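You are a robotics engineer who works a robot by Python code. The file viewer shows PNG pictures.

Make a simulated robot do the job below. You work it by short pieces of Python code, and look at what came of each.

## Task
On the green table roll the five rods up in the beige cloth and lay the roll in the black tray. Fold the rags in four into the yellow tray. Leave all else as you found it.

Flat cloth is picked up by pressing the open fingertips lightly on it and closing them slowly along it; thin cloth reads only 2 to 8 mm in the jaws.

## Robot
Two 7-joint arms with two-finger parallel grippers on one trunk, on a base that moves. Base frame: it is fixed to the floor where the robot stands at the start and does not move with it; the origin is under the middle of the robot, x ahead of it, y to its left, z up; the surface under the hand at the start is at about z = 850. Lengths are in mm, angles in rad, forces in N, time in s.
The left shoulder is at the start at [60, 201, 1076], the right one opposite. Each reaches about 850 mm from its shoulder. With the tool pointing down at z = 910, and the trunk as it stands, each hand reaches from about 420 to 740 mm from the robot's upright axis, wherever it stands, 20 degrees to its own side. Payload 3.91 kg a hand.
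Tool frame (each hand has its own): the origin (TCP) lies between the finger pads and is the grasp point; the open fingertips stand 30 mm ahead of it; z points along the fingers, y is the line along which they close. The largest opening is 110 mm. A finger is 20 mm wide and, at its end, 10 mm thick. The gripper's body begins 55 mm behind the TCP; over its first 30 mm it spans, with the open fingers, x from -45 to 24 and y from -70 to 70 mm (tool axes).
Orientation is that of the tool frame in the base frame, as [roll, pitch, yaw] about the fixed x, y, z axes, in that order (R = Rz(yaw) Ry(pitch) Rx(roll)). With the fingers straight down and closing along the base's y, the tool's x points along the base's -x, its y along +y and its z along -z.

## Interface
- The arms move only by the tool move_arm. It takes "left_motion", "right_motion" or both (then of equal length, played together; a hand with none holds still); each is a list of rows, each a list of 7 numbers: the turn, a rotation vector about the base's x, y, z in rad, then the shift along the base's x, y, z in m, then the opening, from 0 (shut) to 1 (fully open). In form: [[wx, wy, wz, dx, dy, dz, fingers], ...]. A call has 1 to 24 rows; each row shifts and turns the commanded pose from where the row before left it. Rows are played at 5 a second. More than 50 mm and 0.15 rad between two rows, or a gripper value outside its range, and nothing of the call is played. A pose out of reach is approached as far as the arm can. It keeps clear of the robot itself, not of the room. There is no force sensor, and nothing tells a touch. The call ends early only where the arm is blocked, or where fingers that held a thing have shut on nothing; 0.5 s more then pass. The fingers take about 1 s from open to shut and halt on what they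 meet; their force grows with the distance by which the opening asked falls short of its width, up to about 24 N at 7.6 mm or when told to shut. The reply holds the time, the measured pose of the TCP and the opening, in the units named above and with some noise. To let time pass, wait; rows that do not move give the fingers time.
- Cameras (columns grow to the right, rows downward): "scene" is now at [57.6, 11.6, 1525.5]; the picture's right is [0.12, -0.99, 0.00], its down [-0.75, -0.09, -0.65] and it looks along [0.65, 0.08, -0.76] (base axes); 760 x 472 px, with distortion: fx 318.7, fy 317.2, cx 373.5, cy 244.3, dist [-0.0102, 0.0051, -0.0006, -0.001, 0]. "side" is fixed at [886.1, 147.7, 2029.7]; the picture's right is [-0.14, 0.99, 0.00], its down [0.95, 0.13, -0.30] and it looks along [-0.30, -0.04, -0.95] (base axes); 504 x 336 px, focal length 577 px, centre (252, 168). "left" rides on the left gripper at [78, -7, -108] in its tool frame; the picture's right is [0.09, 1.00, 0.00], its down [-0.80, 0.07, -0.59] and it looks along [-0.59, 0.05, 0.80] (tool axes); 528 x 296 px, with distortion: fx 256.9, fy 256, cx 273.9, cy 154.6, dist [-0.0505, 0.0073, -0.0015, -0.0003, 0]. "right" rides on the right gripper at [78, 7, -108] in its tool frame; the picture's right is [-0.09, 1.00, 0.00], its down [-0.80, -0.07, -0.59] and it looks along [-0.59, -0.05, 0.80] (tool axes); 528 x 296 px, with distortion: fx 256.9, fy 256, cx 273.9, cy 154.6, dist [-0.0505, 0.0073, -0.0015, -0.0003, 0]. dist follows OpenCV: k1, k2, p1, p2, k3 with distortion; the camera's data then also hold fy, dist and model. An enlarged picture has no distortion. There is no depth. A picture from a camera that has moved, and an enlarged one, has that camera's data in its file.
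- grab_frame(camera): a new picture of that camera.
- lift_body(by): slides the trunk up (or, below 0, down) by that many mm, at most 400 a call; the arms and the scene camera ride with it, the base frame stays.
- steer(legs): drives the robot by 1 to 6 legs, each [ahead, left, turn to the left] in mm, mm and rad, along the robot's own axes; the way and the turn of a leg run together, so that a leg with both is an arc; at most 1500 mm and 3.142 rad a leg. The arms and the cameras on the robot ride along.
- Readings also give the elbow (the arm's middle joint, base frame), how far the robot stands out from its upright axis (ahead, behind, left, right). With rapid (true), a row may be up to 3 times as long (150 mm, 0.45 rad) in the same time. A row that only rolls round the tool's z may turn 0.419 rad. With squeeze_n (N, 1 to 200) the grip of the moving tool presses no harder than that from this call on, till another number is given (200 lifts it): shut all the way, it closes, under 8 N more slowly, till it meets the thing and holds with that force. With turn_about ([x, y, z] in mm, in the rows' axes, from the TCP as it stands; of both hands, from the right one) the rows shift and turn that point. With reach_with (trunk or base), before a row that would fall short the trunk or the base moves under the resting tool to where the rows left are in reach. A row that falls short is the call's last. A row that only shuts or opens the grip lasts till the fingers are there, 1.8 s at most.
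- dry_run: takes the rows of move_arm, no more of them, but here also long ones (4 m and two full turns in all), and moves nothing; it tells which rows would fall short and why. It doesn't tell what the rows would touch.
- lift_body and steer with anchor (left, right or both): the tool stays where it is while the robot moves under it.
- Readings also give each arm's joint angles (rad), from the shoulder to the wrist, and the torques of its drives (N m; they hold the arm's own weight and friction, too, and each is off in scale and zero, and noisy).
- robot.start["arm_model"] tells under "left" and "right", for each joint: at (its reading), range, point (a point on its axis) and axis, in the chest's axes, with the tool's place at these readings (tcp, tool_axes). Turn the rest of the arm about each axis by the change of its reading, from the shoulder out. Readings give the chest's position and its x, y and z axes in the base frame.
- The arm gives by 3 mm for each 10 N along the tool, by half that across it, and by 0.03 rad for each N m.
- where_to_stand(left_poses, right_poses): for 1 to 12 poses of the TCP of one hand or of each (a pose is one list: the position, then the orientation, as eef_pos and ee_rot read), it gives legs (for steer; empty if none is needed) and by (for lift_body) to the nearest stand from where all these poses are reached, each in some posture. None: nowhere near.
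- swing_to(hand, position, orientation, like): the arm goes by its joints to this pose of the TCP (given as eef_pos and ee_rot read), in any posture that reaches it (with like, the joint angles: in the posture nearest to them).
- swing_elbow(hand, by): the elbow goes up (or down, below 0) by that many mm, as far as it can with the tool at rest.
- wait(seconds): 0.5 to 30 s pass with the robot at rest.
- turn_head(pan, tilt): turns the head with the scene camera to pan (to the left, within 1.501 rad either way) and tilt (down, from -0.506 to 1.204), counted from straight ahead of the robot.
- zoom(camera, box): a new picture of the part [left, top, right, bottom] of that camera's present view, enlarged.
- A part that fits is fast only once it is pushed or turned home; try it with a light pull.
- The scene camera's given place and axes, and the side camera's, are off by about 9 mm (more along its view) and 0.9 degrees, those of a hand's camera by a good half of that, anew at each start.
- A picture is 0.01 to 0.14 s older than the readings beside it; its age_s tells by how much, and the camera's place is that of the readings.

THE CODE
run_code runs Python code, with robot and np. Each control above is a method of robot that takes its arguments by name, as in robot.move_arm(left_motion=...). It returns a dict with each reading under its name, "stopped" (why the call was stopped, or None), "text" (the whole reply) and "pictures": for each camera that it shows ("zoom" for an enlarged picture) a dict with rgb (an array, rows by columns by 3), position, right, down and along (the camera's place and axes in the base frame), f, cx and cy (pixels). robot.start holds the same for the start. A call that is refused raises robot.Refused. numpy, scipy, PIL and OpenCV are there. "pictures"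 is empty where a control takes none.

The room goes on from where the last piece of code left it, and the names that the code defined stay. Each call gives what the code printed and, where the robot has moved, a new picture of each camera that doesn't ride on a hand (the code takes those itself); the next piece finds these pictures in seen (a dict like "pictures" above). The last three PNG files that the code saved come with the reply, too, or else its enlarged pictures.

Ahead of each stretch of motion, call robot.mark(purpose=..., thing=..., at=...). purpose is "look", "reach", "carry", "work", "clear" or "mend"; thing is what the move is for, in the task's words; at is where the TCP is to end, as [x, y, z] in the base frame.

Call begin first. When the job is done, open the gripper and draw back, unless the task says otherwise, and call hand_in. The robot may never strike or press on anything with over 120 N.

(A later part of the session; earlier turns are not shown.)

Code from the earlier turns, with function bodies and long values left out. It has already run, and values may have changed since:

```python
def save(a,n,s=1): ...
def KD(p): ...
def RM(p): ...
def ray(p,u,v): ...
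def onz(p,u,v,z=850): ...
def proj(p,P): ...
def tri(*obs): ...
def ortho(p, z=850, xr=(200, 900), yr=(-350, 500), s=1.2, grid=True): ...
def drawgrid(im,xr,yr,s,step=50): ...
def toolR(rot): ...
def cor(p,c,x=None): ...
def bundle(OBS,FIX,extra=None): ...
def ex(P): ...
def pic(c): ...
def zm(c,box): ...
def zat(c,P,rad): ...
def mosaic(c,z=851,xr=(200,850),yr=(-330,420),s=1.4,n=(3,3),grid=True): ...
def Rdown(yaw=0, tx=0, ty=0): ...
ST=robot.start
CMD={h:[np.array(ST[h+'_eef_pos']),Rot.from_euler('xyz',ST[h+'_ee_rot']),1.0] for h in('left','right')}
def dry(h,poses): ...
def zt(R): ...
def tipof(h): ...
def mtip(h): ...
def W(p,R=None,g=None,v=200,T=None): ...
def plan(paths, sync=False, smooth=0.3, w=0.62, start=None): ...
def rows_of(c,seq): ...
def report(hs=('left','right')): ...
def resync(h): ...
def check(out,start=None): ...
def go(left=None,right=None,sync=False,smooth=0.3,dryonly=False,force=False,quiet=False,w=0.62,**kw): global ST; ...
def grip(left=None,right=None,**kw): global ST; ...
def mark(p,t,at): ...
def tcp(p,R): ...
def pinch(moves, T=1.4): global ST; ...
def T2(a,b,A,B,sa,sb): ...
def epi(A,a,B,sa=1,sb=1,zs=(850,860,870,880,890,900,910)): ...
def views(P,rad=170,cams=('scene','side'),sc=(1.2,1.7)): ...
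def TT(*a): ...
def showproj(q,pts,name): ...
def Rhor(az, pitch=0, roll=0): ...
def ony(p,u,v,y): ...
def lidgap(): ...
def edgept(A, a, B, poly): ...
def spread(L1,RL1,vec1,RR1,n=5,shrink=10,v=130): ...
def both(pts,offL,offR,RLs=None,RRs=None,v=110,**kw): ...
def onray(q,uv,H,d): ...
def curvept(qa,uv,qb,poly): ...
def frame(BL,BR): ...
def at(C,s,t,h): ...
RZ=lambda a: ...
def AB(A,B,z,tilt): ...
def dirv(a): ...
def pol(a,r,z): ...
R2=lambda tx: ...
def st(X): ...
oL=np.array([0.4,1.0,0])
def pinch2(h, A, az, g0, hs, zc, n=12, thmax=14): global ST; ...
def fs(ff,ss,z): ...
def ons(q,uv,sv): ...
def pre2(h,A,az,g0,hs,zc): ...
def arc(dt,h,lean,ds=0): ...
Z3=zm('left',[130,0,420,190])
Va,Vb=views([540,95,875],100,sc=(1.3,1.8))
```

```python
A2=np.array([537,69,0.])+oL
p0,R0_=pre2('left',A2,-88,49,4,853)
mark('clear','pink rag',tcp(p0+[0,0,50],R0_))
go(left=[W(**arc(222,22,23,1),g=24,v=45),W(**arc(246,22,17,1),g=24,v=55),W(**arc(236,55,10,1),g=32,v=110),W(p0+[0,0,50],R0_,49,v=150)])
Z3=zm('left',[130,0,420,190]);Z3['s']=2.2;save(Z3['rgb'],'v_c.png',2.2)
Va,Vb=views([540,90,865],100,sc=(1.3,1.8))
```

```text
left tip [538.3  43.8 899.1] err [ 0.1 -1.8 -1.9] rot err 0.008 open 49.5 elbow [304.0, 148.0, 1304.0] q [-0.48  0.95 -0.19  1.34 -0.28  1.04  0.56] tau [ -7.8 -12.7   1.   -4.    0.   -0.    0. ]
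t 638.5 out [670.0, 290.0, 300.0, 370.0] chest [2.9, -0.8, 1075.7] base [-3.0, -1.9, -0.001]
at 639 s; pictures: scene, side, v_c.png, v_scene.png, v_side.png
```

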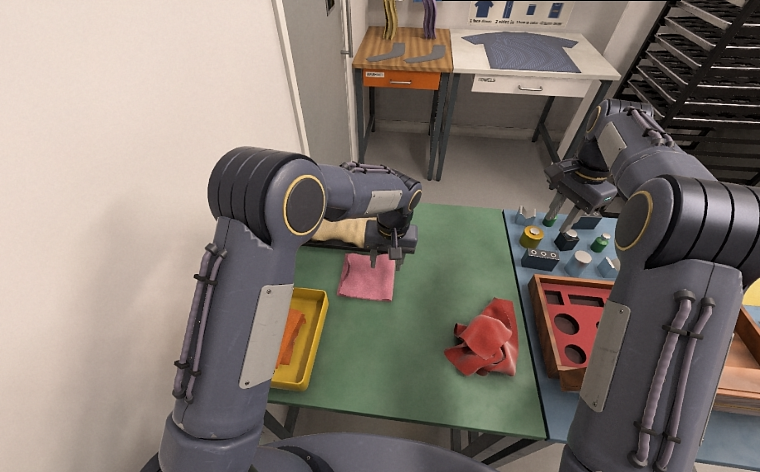

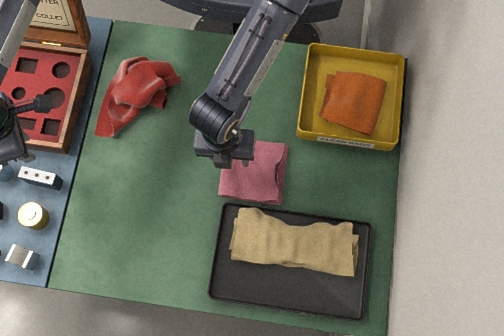

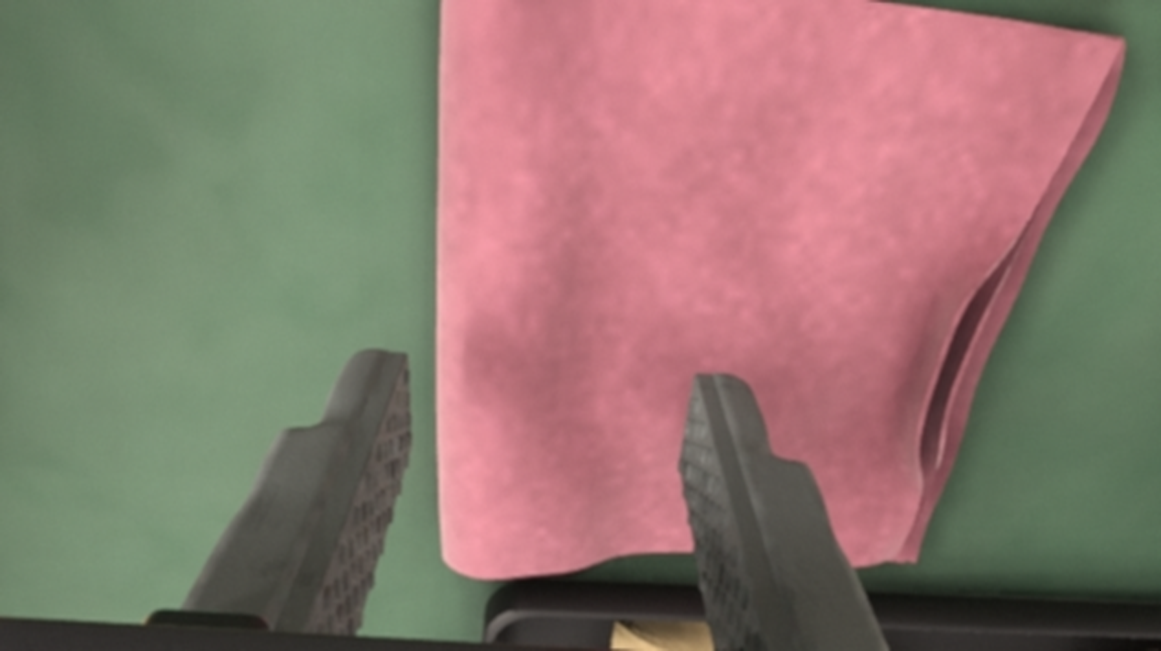

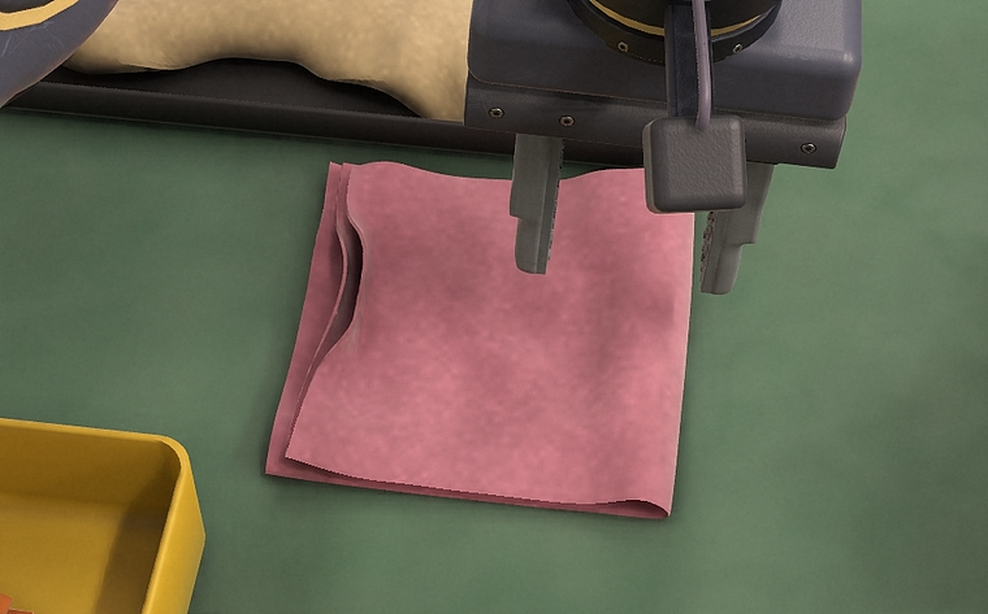

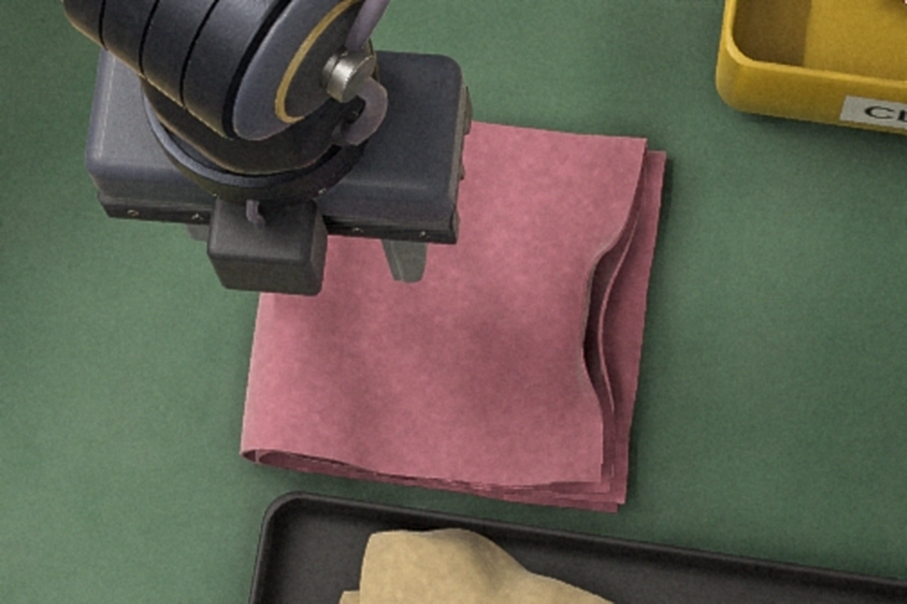

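```python
for uv in [(440,100),(437,250),(437,400),(441,520)]: print(onz(Z3,uv[0]/2.2,uv[1]/2.2,860).round(1))
print(TT((Vb,(241,453)),(Z3,(445,560))));print(onz(Va,669/1.3,513/1.3,856))
print(p0, A2)
```

```text
[496.4  20.9 860. ]
[524.3  21.1 860. ]
[558.5  22.  860. ]
[592.2  23.9 860. ]
[603.6  25.7 861.7] [0.3 0.3]
[603.596  25.7   861.73 ]
[472.177  23.233 856.   ]
[538.252  45.597 851.   ] [537.4  70.    0. ]
at 639 s; pictures: none, as the robot has not moved
```

```python
A2=np.array([537,63.5,0.])+oL
p0,R0_=pre2('left',A2,-89,49,4,853.5)
mark('reach','pink rag',tcp(p0,R0_))
go(left=[W(p0+[0,0,20],R0_,49,v=70),W(p0,R0_,49,v=35)],smooth=0.2)
pinch2('left',A2,-89,49,4,853.5,n=12,thmax=14)
Z3=zm('left',[130,0,420,190]);Z3['s']=2.2;save(Z3['rgb'],'v_c.png',2.2)
Va,Vb=views([540,80,865],100,sc=(1.3,1.8))
```

```text
left tip [538.   38.9 852.6] err [ 0.2 -1.2  1.1] rot err 0.009 open 49.2 elbow [321.0, 138.0, 1282.0] q [-0.46  1.04 -0.19  1.34 -0.29  0.94  0.56] tau [ -6.4 -10.8   0.7  -2.6  -0.   -0.1  -0. ]
t 640.2 out [670.0, 290.0, 290.0, 370.0] chest [2.3, -0.7, 1075.9] base [-3.0, -1.9, -0.001]
open 10.3 None
at 643 s; pictures: scene, side, v_c.png, v_scene.png, v_side.png
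```

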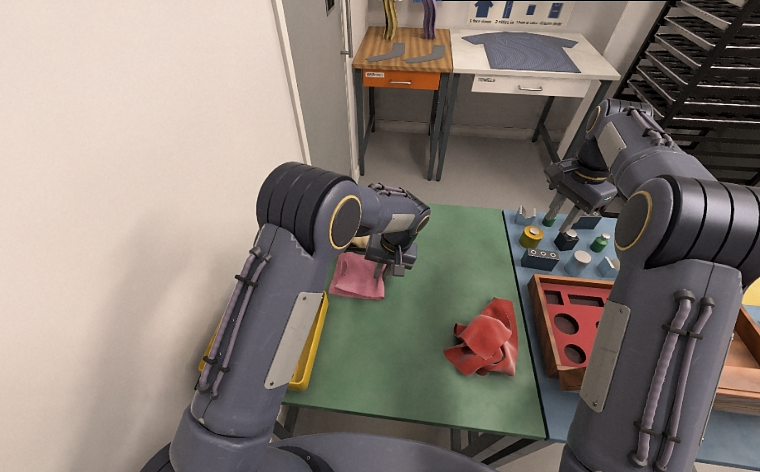

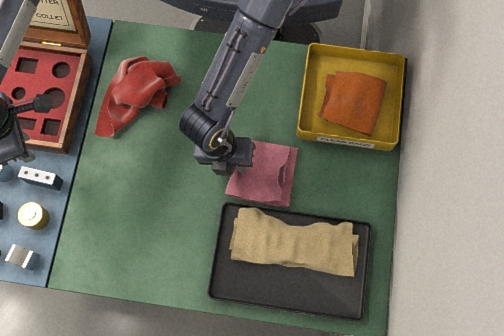

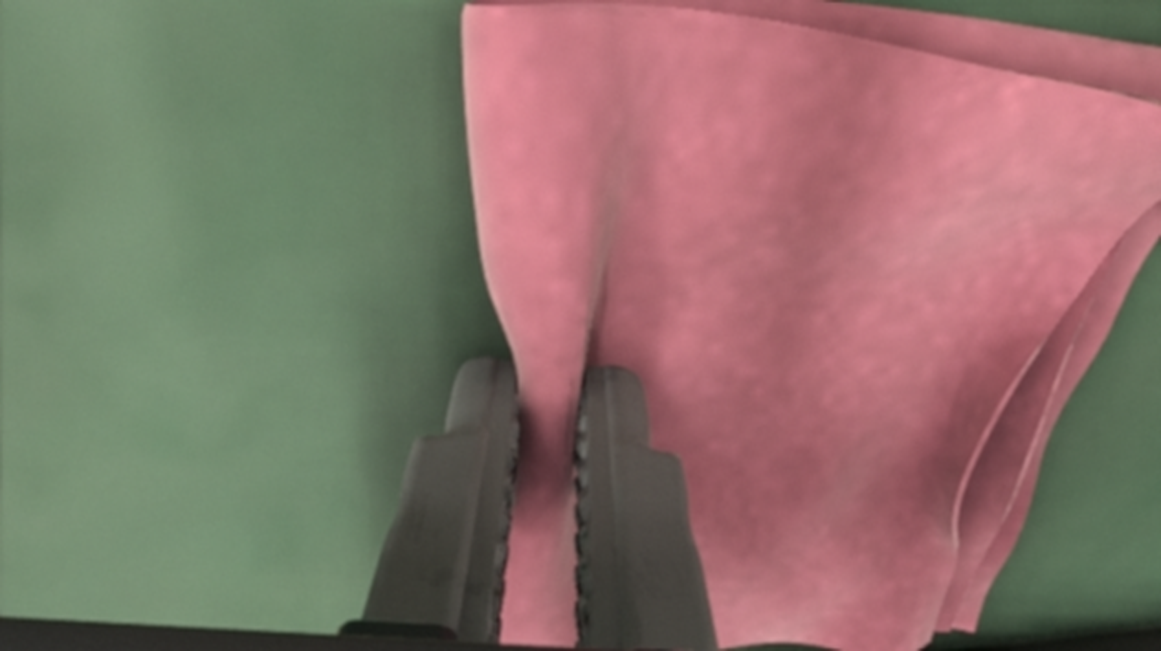

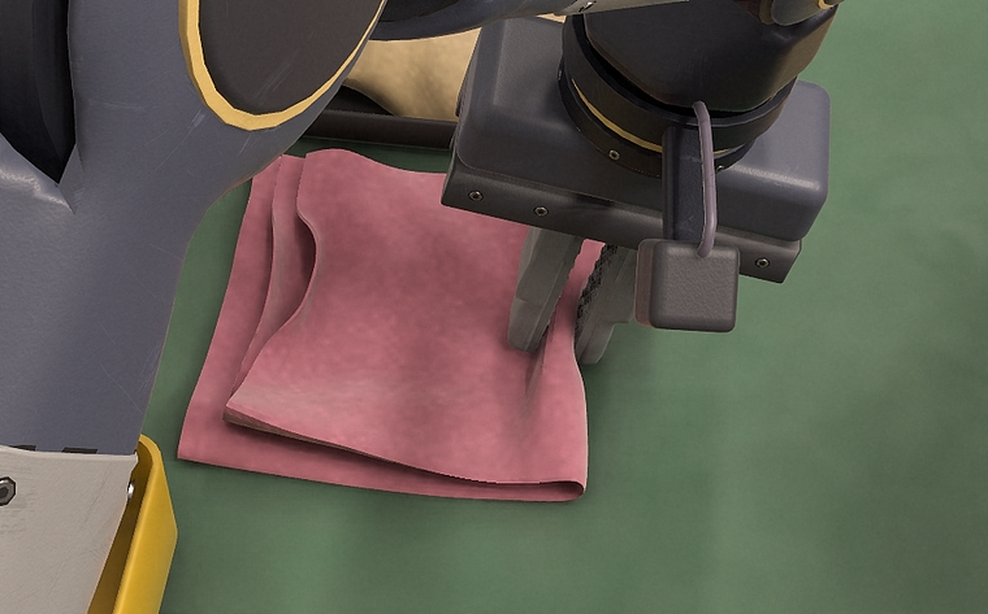

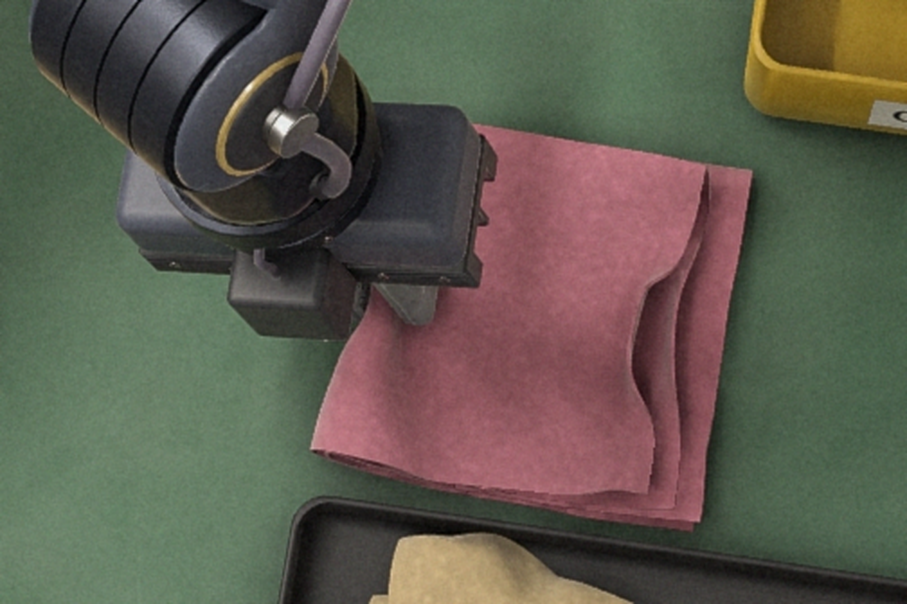

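```python
mark('mend','pink rag',tcp(np.array([537,70,885.]),R0_))
p=tipof('left');print(p)
CMD['left'][2]=9/110
go(left=[W([p[0],p[1]+8,856.5],Rdown(1,4),27,T=1.0),W([p[0],p[1]+9,880],Rdown(1,3),30,v=50),W([p[0],p[1]+9,890],Rdown(1,3),49,T=0.5)])
Z3=zm('left',[130,0,420,190]);Z3['s']=2.2;save(Z3['rgb'],'v_c.png',2.2)
Va,Vb=views([540,110,865],100,sc=(1.3,1.8))
```

```text
[537.442  62.075 852.895]
left tip [537.7  69.7 888.4] err [ 0.3 -1.3 -1.6] rot err 0.006 open 49.5 elbow [306.0, 168.0, 1306.0] q [-0.42  0.92 -0.18  1.4  -0.28  0.97  0.49] tau [ -8.8 -11.9   1.1  -4.3   0.1   0.1   0.1]
t 646.2 out [670.0, 290.0, 290.0, 370.0] chest [2.9, -0.6, 1075.7] base [-3.0, -1.9, -0.001]
at 646 s; pictures: scene, side, v_c.png, v_scene.png, v_side.png
```

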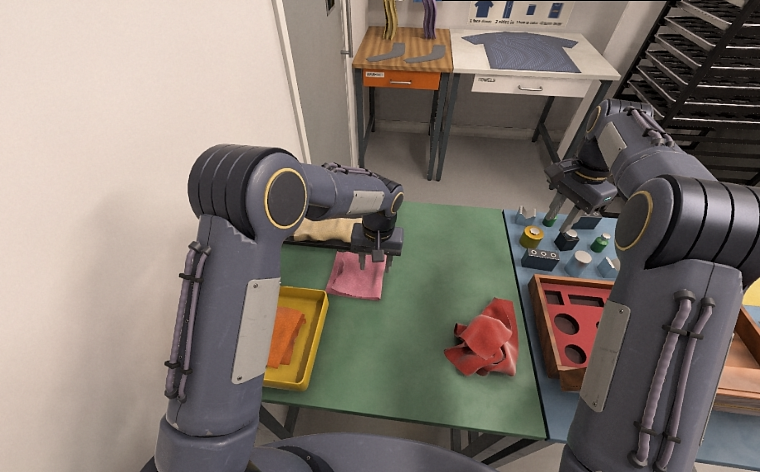

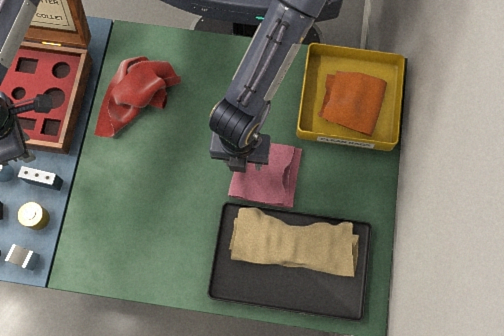

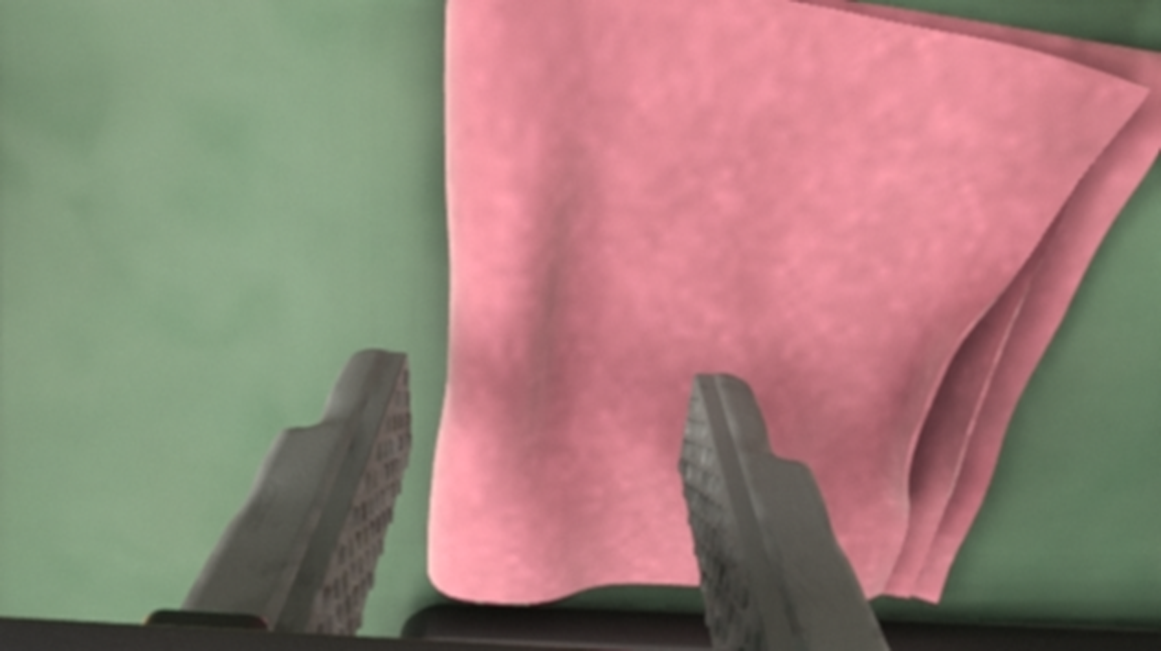

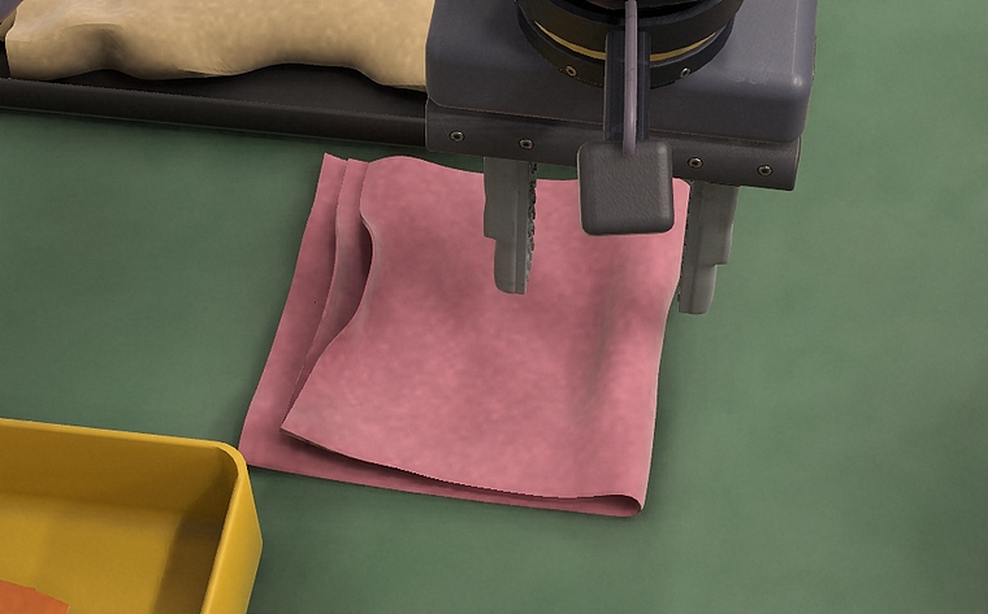

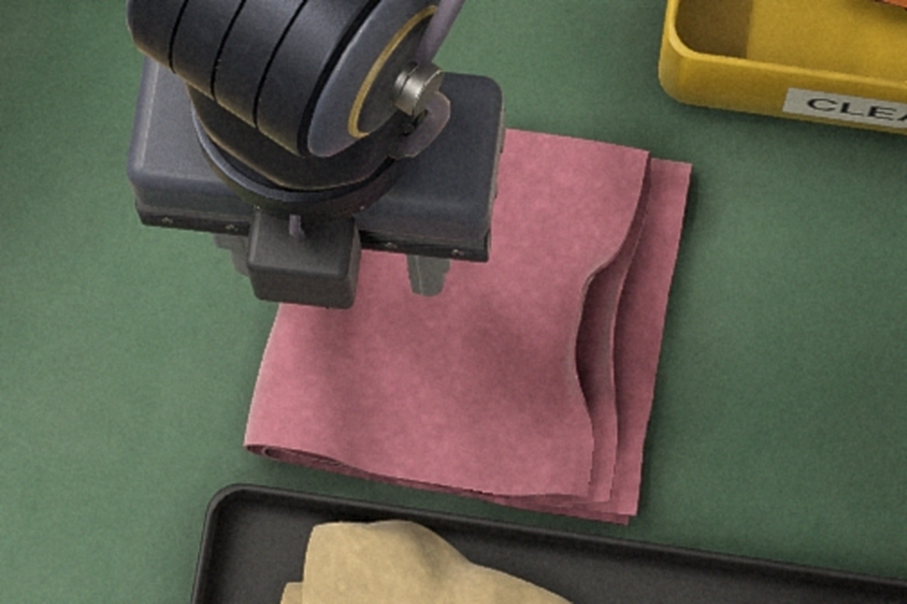

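```python
S=[onz(Z3,uv[0]/2.2,uv[1]/2.2,860) for uv in [(446,100),(449,280),(447,400),(430,540)]];print(np.round(S,1))
A2=np.array([538,S[1][1]+43,0.])+oL
p0,R0_=pre2('left',A2,-89,50,2.0,851.3)
tau0=np.array(ST['left_joint torques'])
mark('mend','pink rag',tcp(p0,R0_))
go(left=[W(p0+[0,0,20],R0_,50,v=60),W(p0,R0_,50,v=30)],smooth=0.2)
print('dtau',(np.array(ST['left_joint torques'])-tau0).round(1))
Z3=zm('left',[190,30,360,170]);Z3['s']=2.2;save(Z3['rgb'],'v_c.png',2.2)
Za=zat('scene',[535,75,855],45);Za['s']=1.3;save(Za['rgb'],'v_a.png',1.3)
```

```text
[[493.3  48.2 860. ]
 [525.5  49.1 860. ]
 [551.9  49.  860. ]
 [590.   45.3 860. ]]
left tip [539.7  66.7 851.9] err [ 0.8 -1.4  1.6] rot err 0.001 open 49.5 elbow [321.0, 162.0, 1287.0] q [-0.4   0.99 -0.19  1.4  -0.28  0.89  0.5 ] tau [-7.  -9.8  0.5 -3.  -0.1 -0.1  0.1]
t 647.6 out [670.0, 290.0, 290.0, 370.0] chest [2.4, -0.7, 1075.9] base [-3.0, -1.9, -0.001]
dtau [ 1.7  2.1 -0.7  1.3 -0.2 -0.3 -0. ]
at 648 s; pictures: scene, side, v_c.png, v_a.png
```

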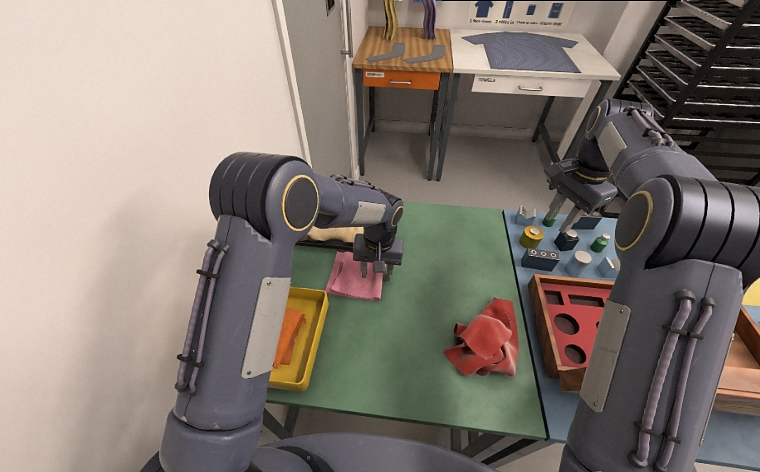

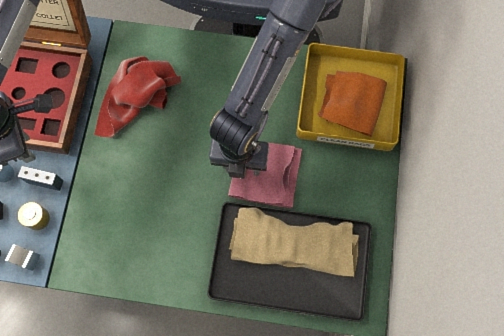

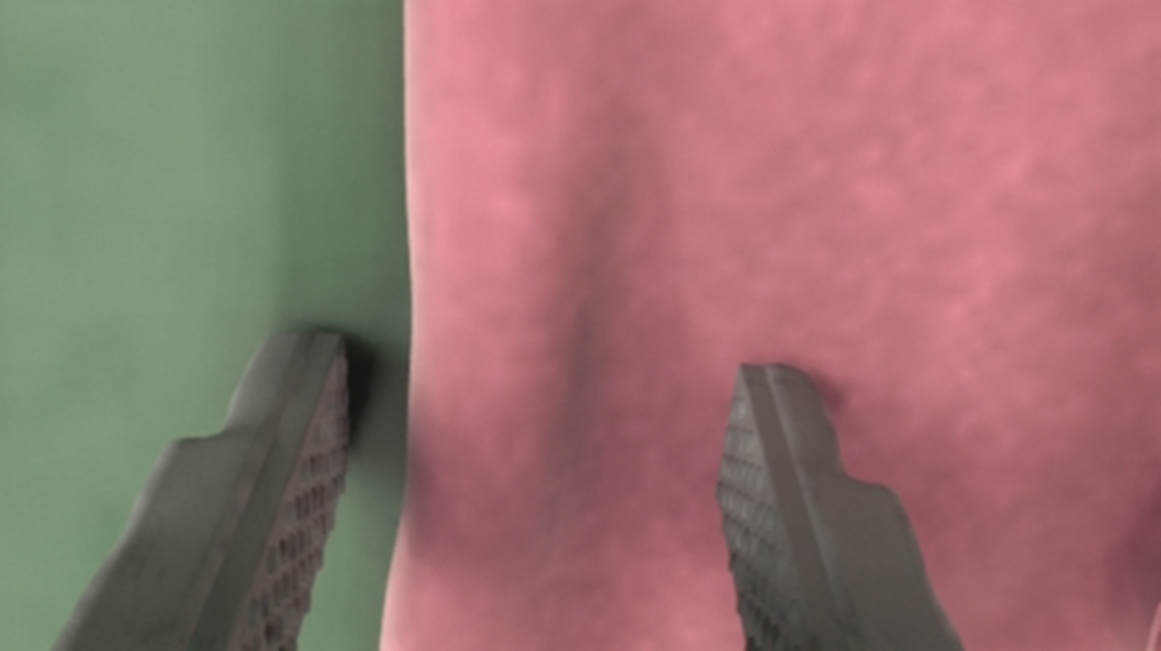

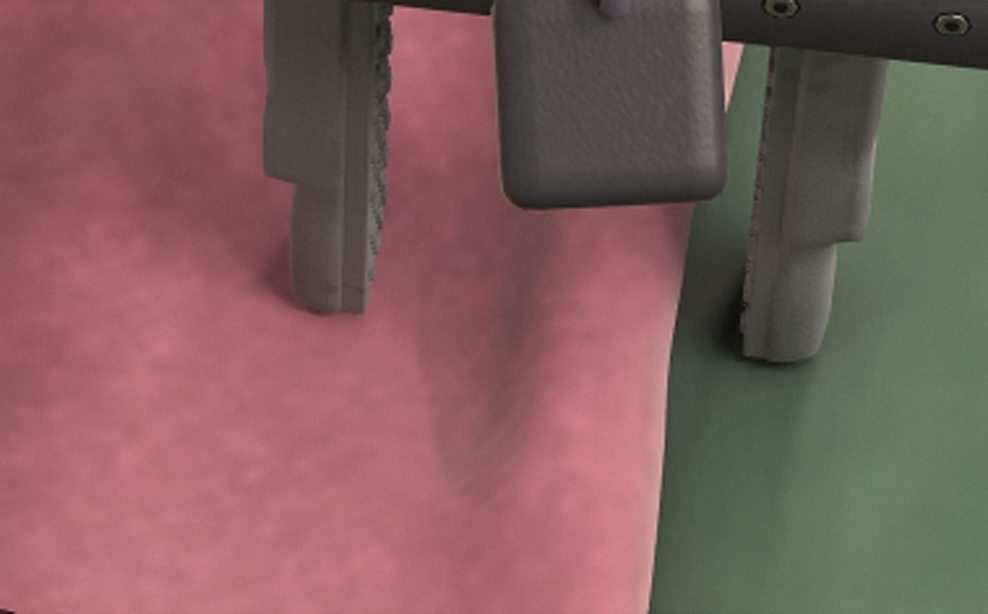

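```python
pinch2('left',A2,-89,50,1.7,850.9,n=13,thmax=4)
Z3=zm('left',[130,0,420,190]);Z3['s']=2.2;save(Z3['rgb'],'v_c.png',2.2)
Va,Vb=views([540,110,865],100,sc=(1.3,1.8));report(['left'])
```

```text
open 7.1 None
left tip [540.   87.4 852.6] err [ 1.5 -3.2  1.8] rot err 0.008 open 7.1 elbow [319.0, 167.0, 1291.0] q [-0.39  0.97 -0.21  1.42 -0.3   0.89  0.49] tau [-4.9 -9.4 -0.1 -2.2 -0.4  0.2  0. ]
t 650.6 out [670.0, 290.0, 290.0, 370.0] chest [2.4, -0.9, 1075.8] base [-3.0, -1.9, -0.001]
at 651 s; pictures: scene, side, v_c.png, v_scene.png, v_side.png
```

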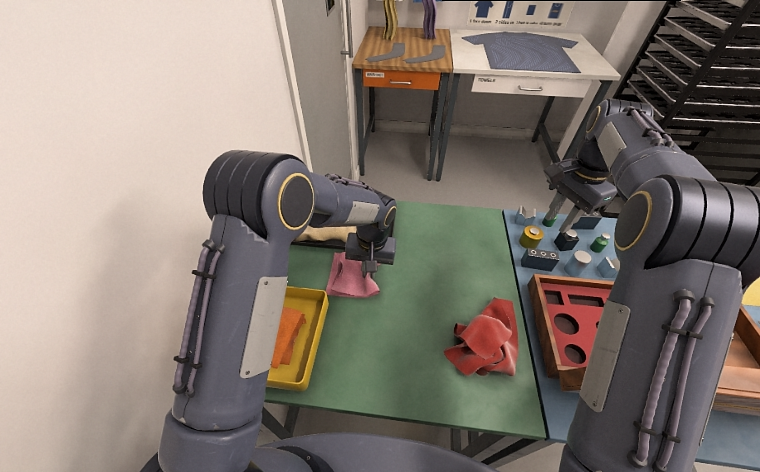

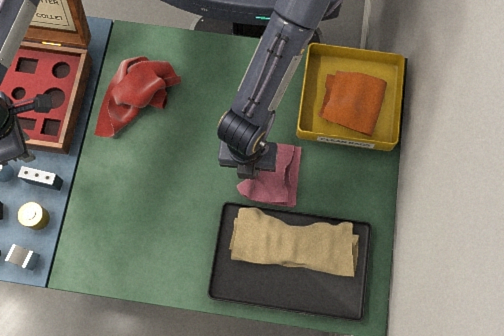

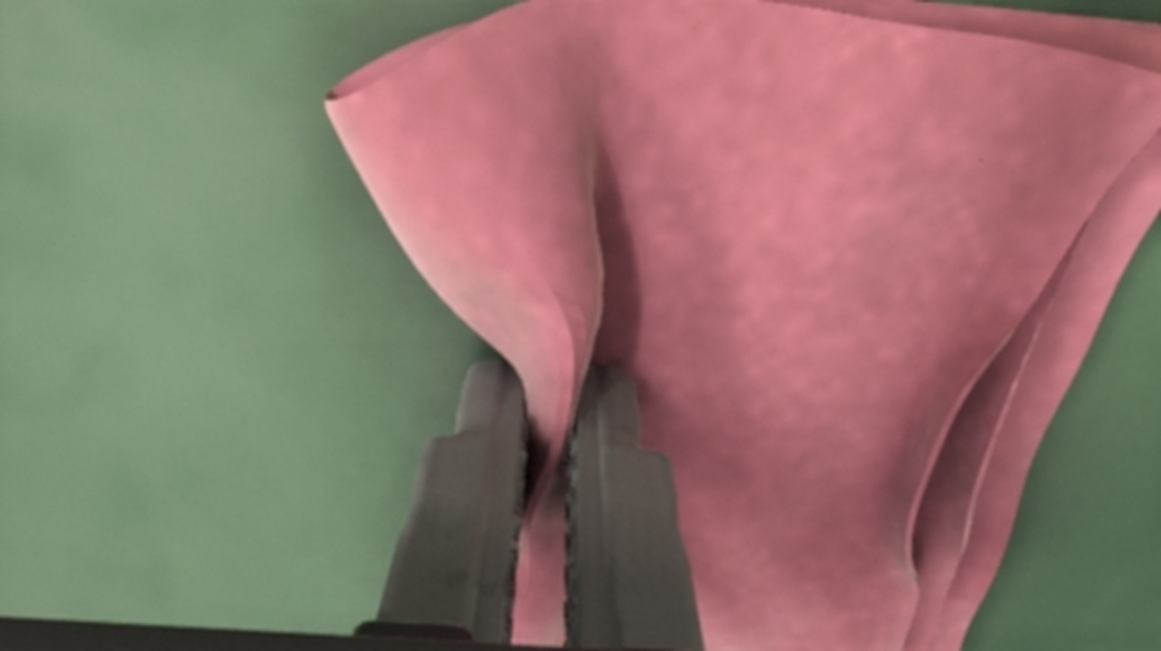

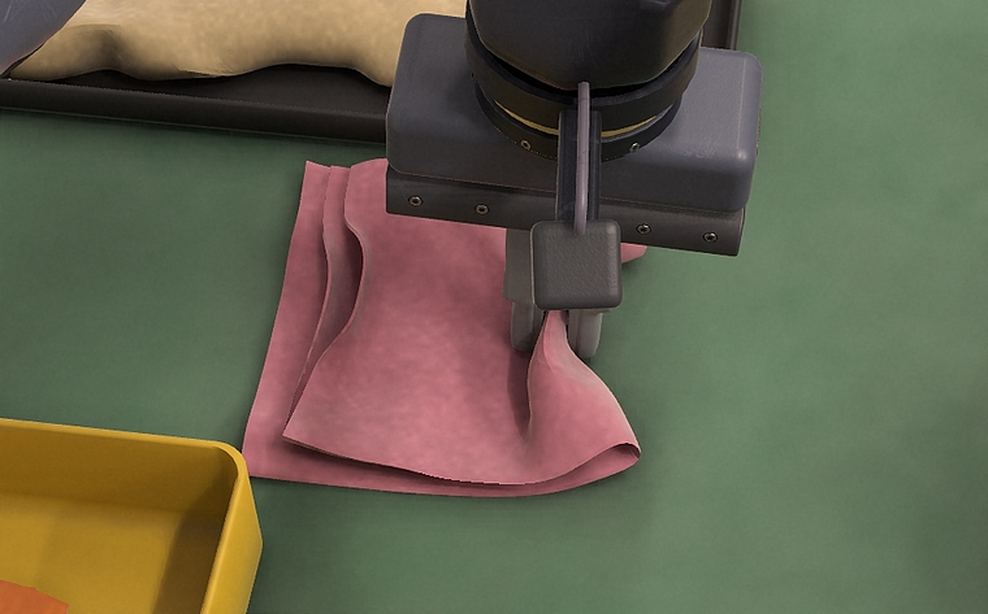

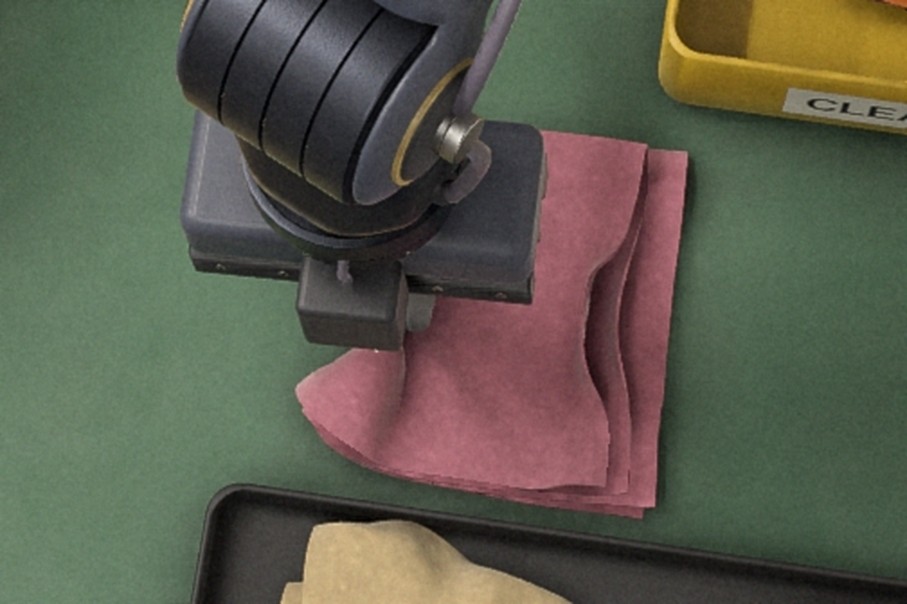

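```python
p=tipof('left')
mark('carry','pink rag',tcp(np.array([348,246,882.]),Rdown(0,20)))
go(left=[W(p+[0,4,30],Rdown(1,8),v=50),W(p+[0,25,80],Rdown(1,16),v=70),W(p+[-10,45,135],Rdown(1,24),v=90)])
Z3=zm('left',[130,0,420,190]);Z3['s']=2.2;save(Z3['rgb'],'v_c.png',2.2)
Va,Vb=views([528,150,940],100,sc=(1.3,1.8))
```

```text
left tip [529.6 134.4 984. ] err [ 1.1 -1.2 -1.7] rot err 0.005 open 4.4 elbow [267.0, 144.0, 1337.0] q [-0.61  0.84 -0.36  1.34 -0.47  1.3   0.55] tau [ -7.8 -11.6   0.2  -4.6  -0.6   0.3   0. ]
t 653.5 out [670.0, 290.0, 300.0, 370.0] chest [2.9, -0.7, 1075.7] base [-3.0, -1.9, -0.001]
at 654 s; pictures: scene, side, v_c.png, v_scene.png, v_side.png
```

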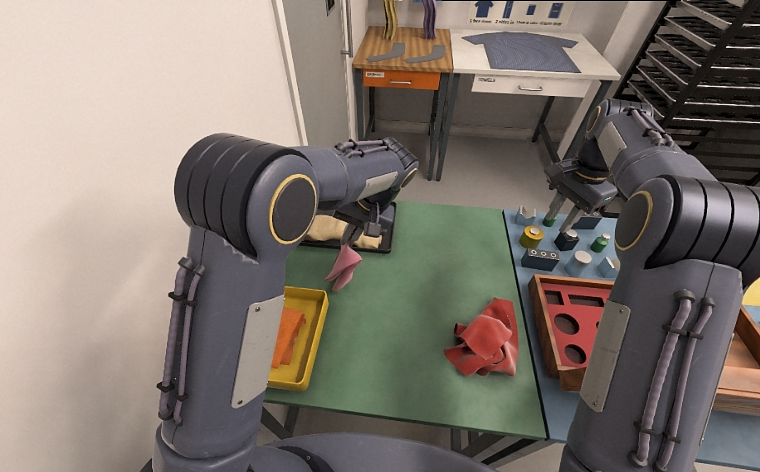

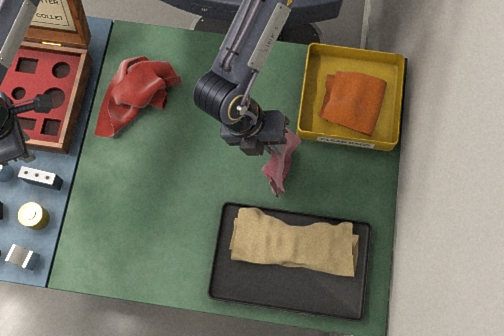

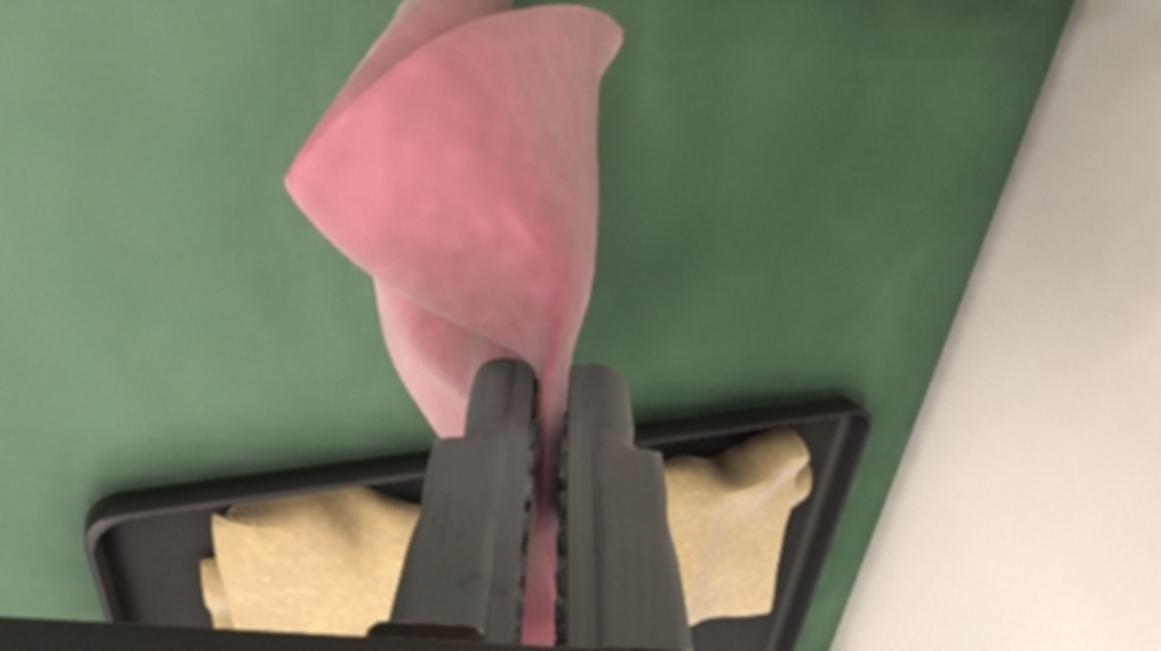

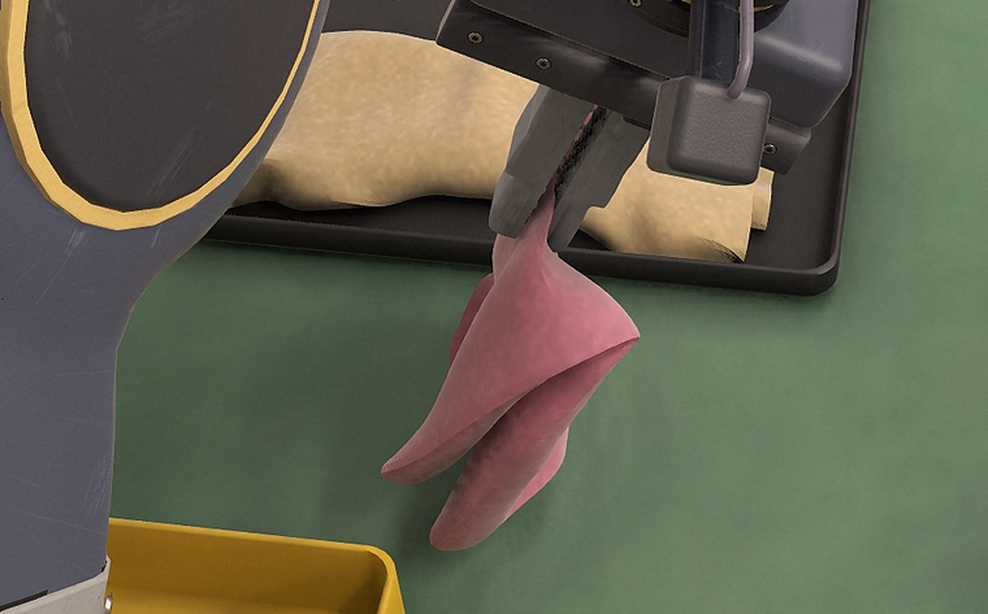

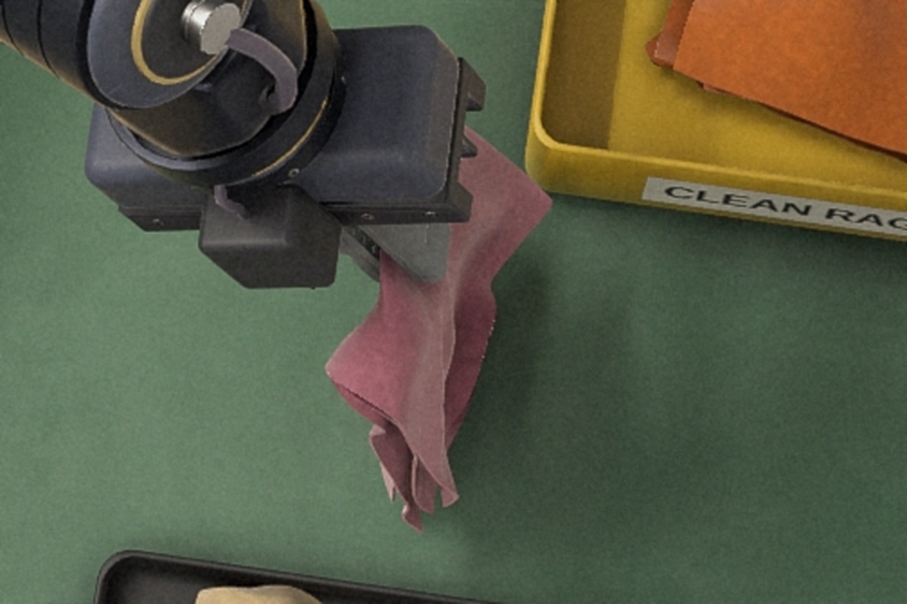

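```python
TT((Va,(381,470)),(Vb,(552,203)),(Z3,(622,38)))
TT((Va,(640,338)),(Z3,(286,181)))
Zb=zm('side',[255,150,305,203]);Zb['s']=2.4;save(Zb['rgb'],'v_b.png',2.4)
Za=zm('scene',[318,240,372,298]);Za['s']=1.5;save(Za['rgb'],'v_a.png',1.5)
Zo=zat('side',[348,278,870],100);Zo['s']=1.8;save(Zo['rgb'],'v_c.png',1.8)
print(robot.wait(seconds=0.5)['left_opening'])
```

```text
[477.1 179.7 910.2] [1.6 1.4 2.5]
[490.9  92.7 978.4] [0.2 0.2]
4.4
at 655 s; pictures: scene, side, v_b.png, v_a.png, v_c.png
```

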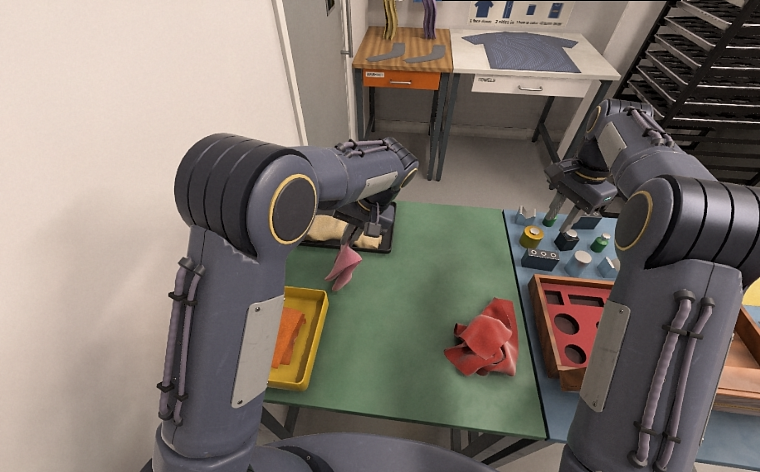

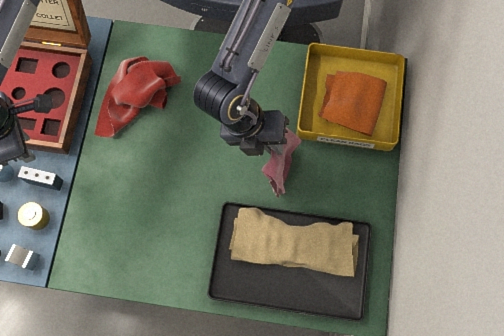

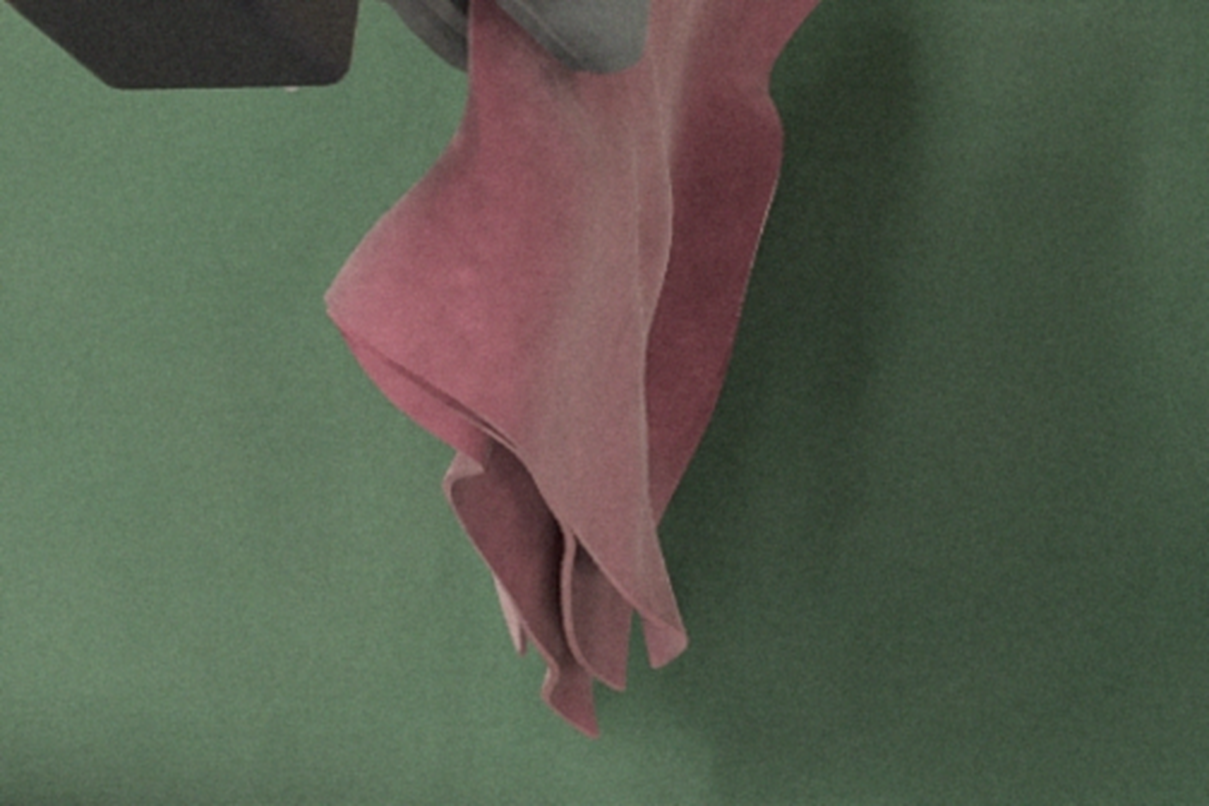

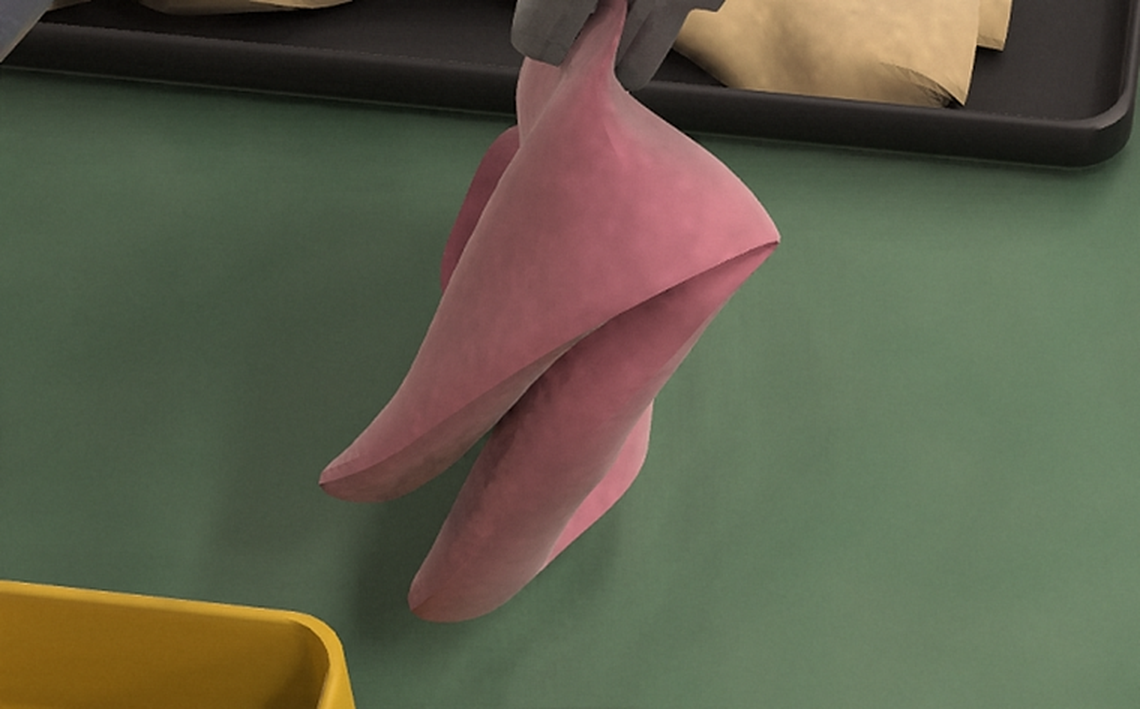

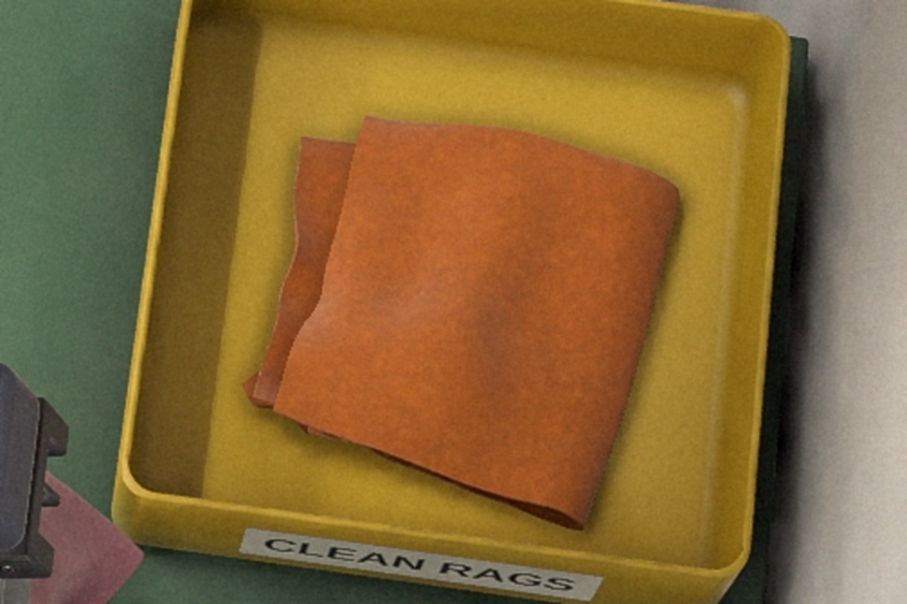

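```python
for uv in [(365,117),(680,190),(585,530),(275,410),(302,138)]: print(onz(Zo,uv[0]/1.8,uv[1]/1.8,864).round(0))
Rc=RZ(8)*Rdown(0,24)
go(left=[W([515,150,1020],RZ(2)*Rdown(0,24),v=90),W([440,215,1022],RZ(5)*Rdown(0,24),v=110),W([365,280,1012],Rc,v=100),W([348,300,992],Rc,v=60)])
robot.wait(seconds=0.5)
Z3=zm('left',[130,0,420,190]);Z3['s']=2.2;save(Z3['rgb'],'v_c.png',2.2)
Va,Vb=views([348,305,920],100,sc=(1.3,1.8))
```

```text
[282. 238. 864.]
[293. 351. 864.]
[426. 330. 864.]
[398. 220. 864.]
[294. 217. 864.]
left tip [348.5 299.1 990.3] err [ 0.5 -0.9 -1.7] rot err 0.004 open 4.4 elbow [124.0, 272.0, 1400.0] q [-0.61  0.23 -0.54  2.09 -0.72  1.11  0.65] tau [-4.7 -3.8  0.8 -3.8 -0.6  0.4  0.1]
t 659.1 out [670.0, 290.0, 330.0, 370.0] chest [2.3, -0.1, 1075.7] base [-3.0, -1.9, -0.001]
at 660 s; pictures: scene, side, v_c.png, v_scene.png, v_side.png
```

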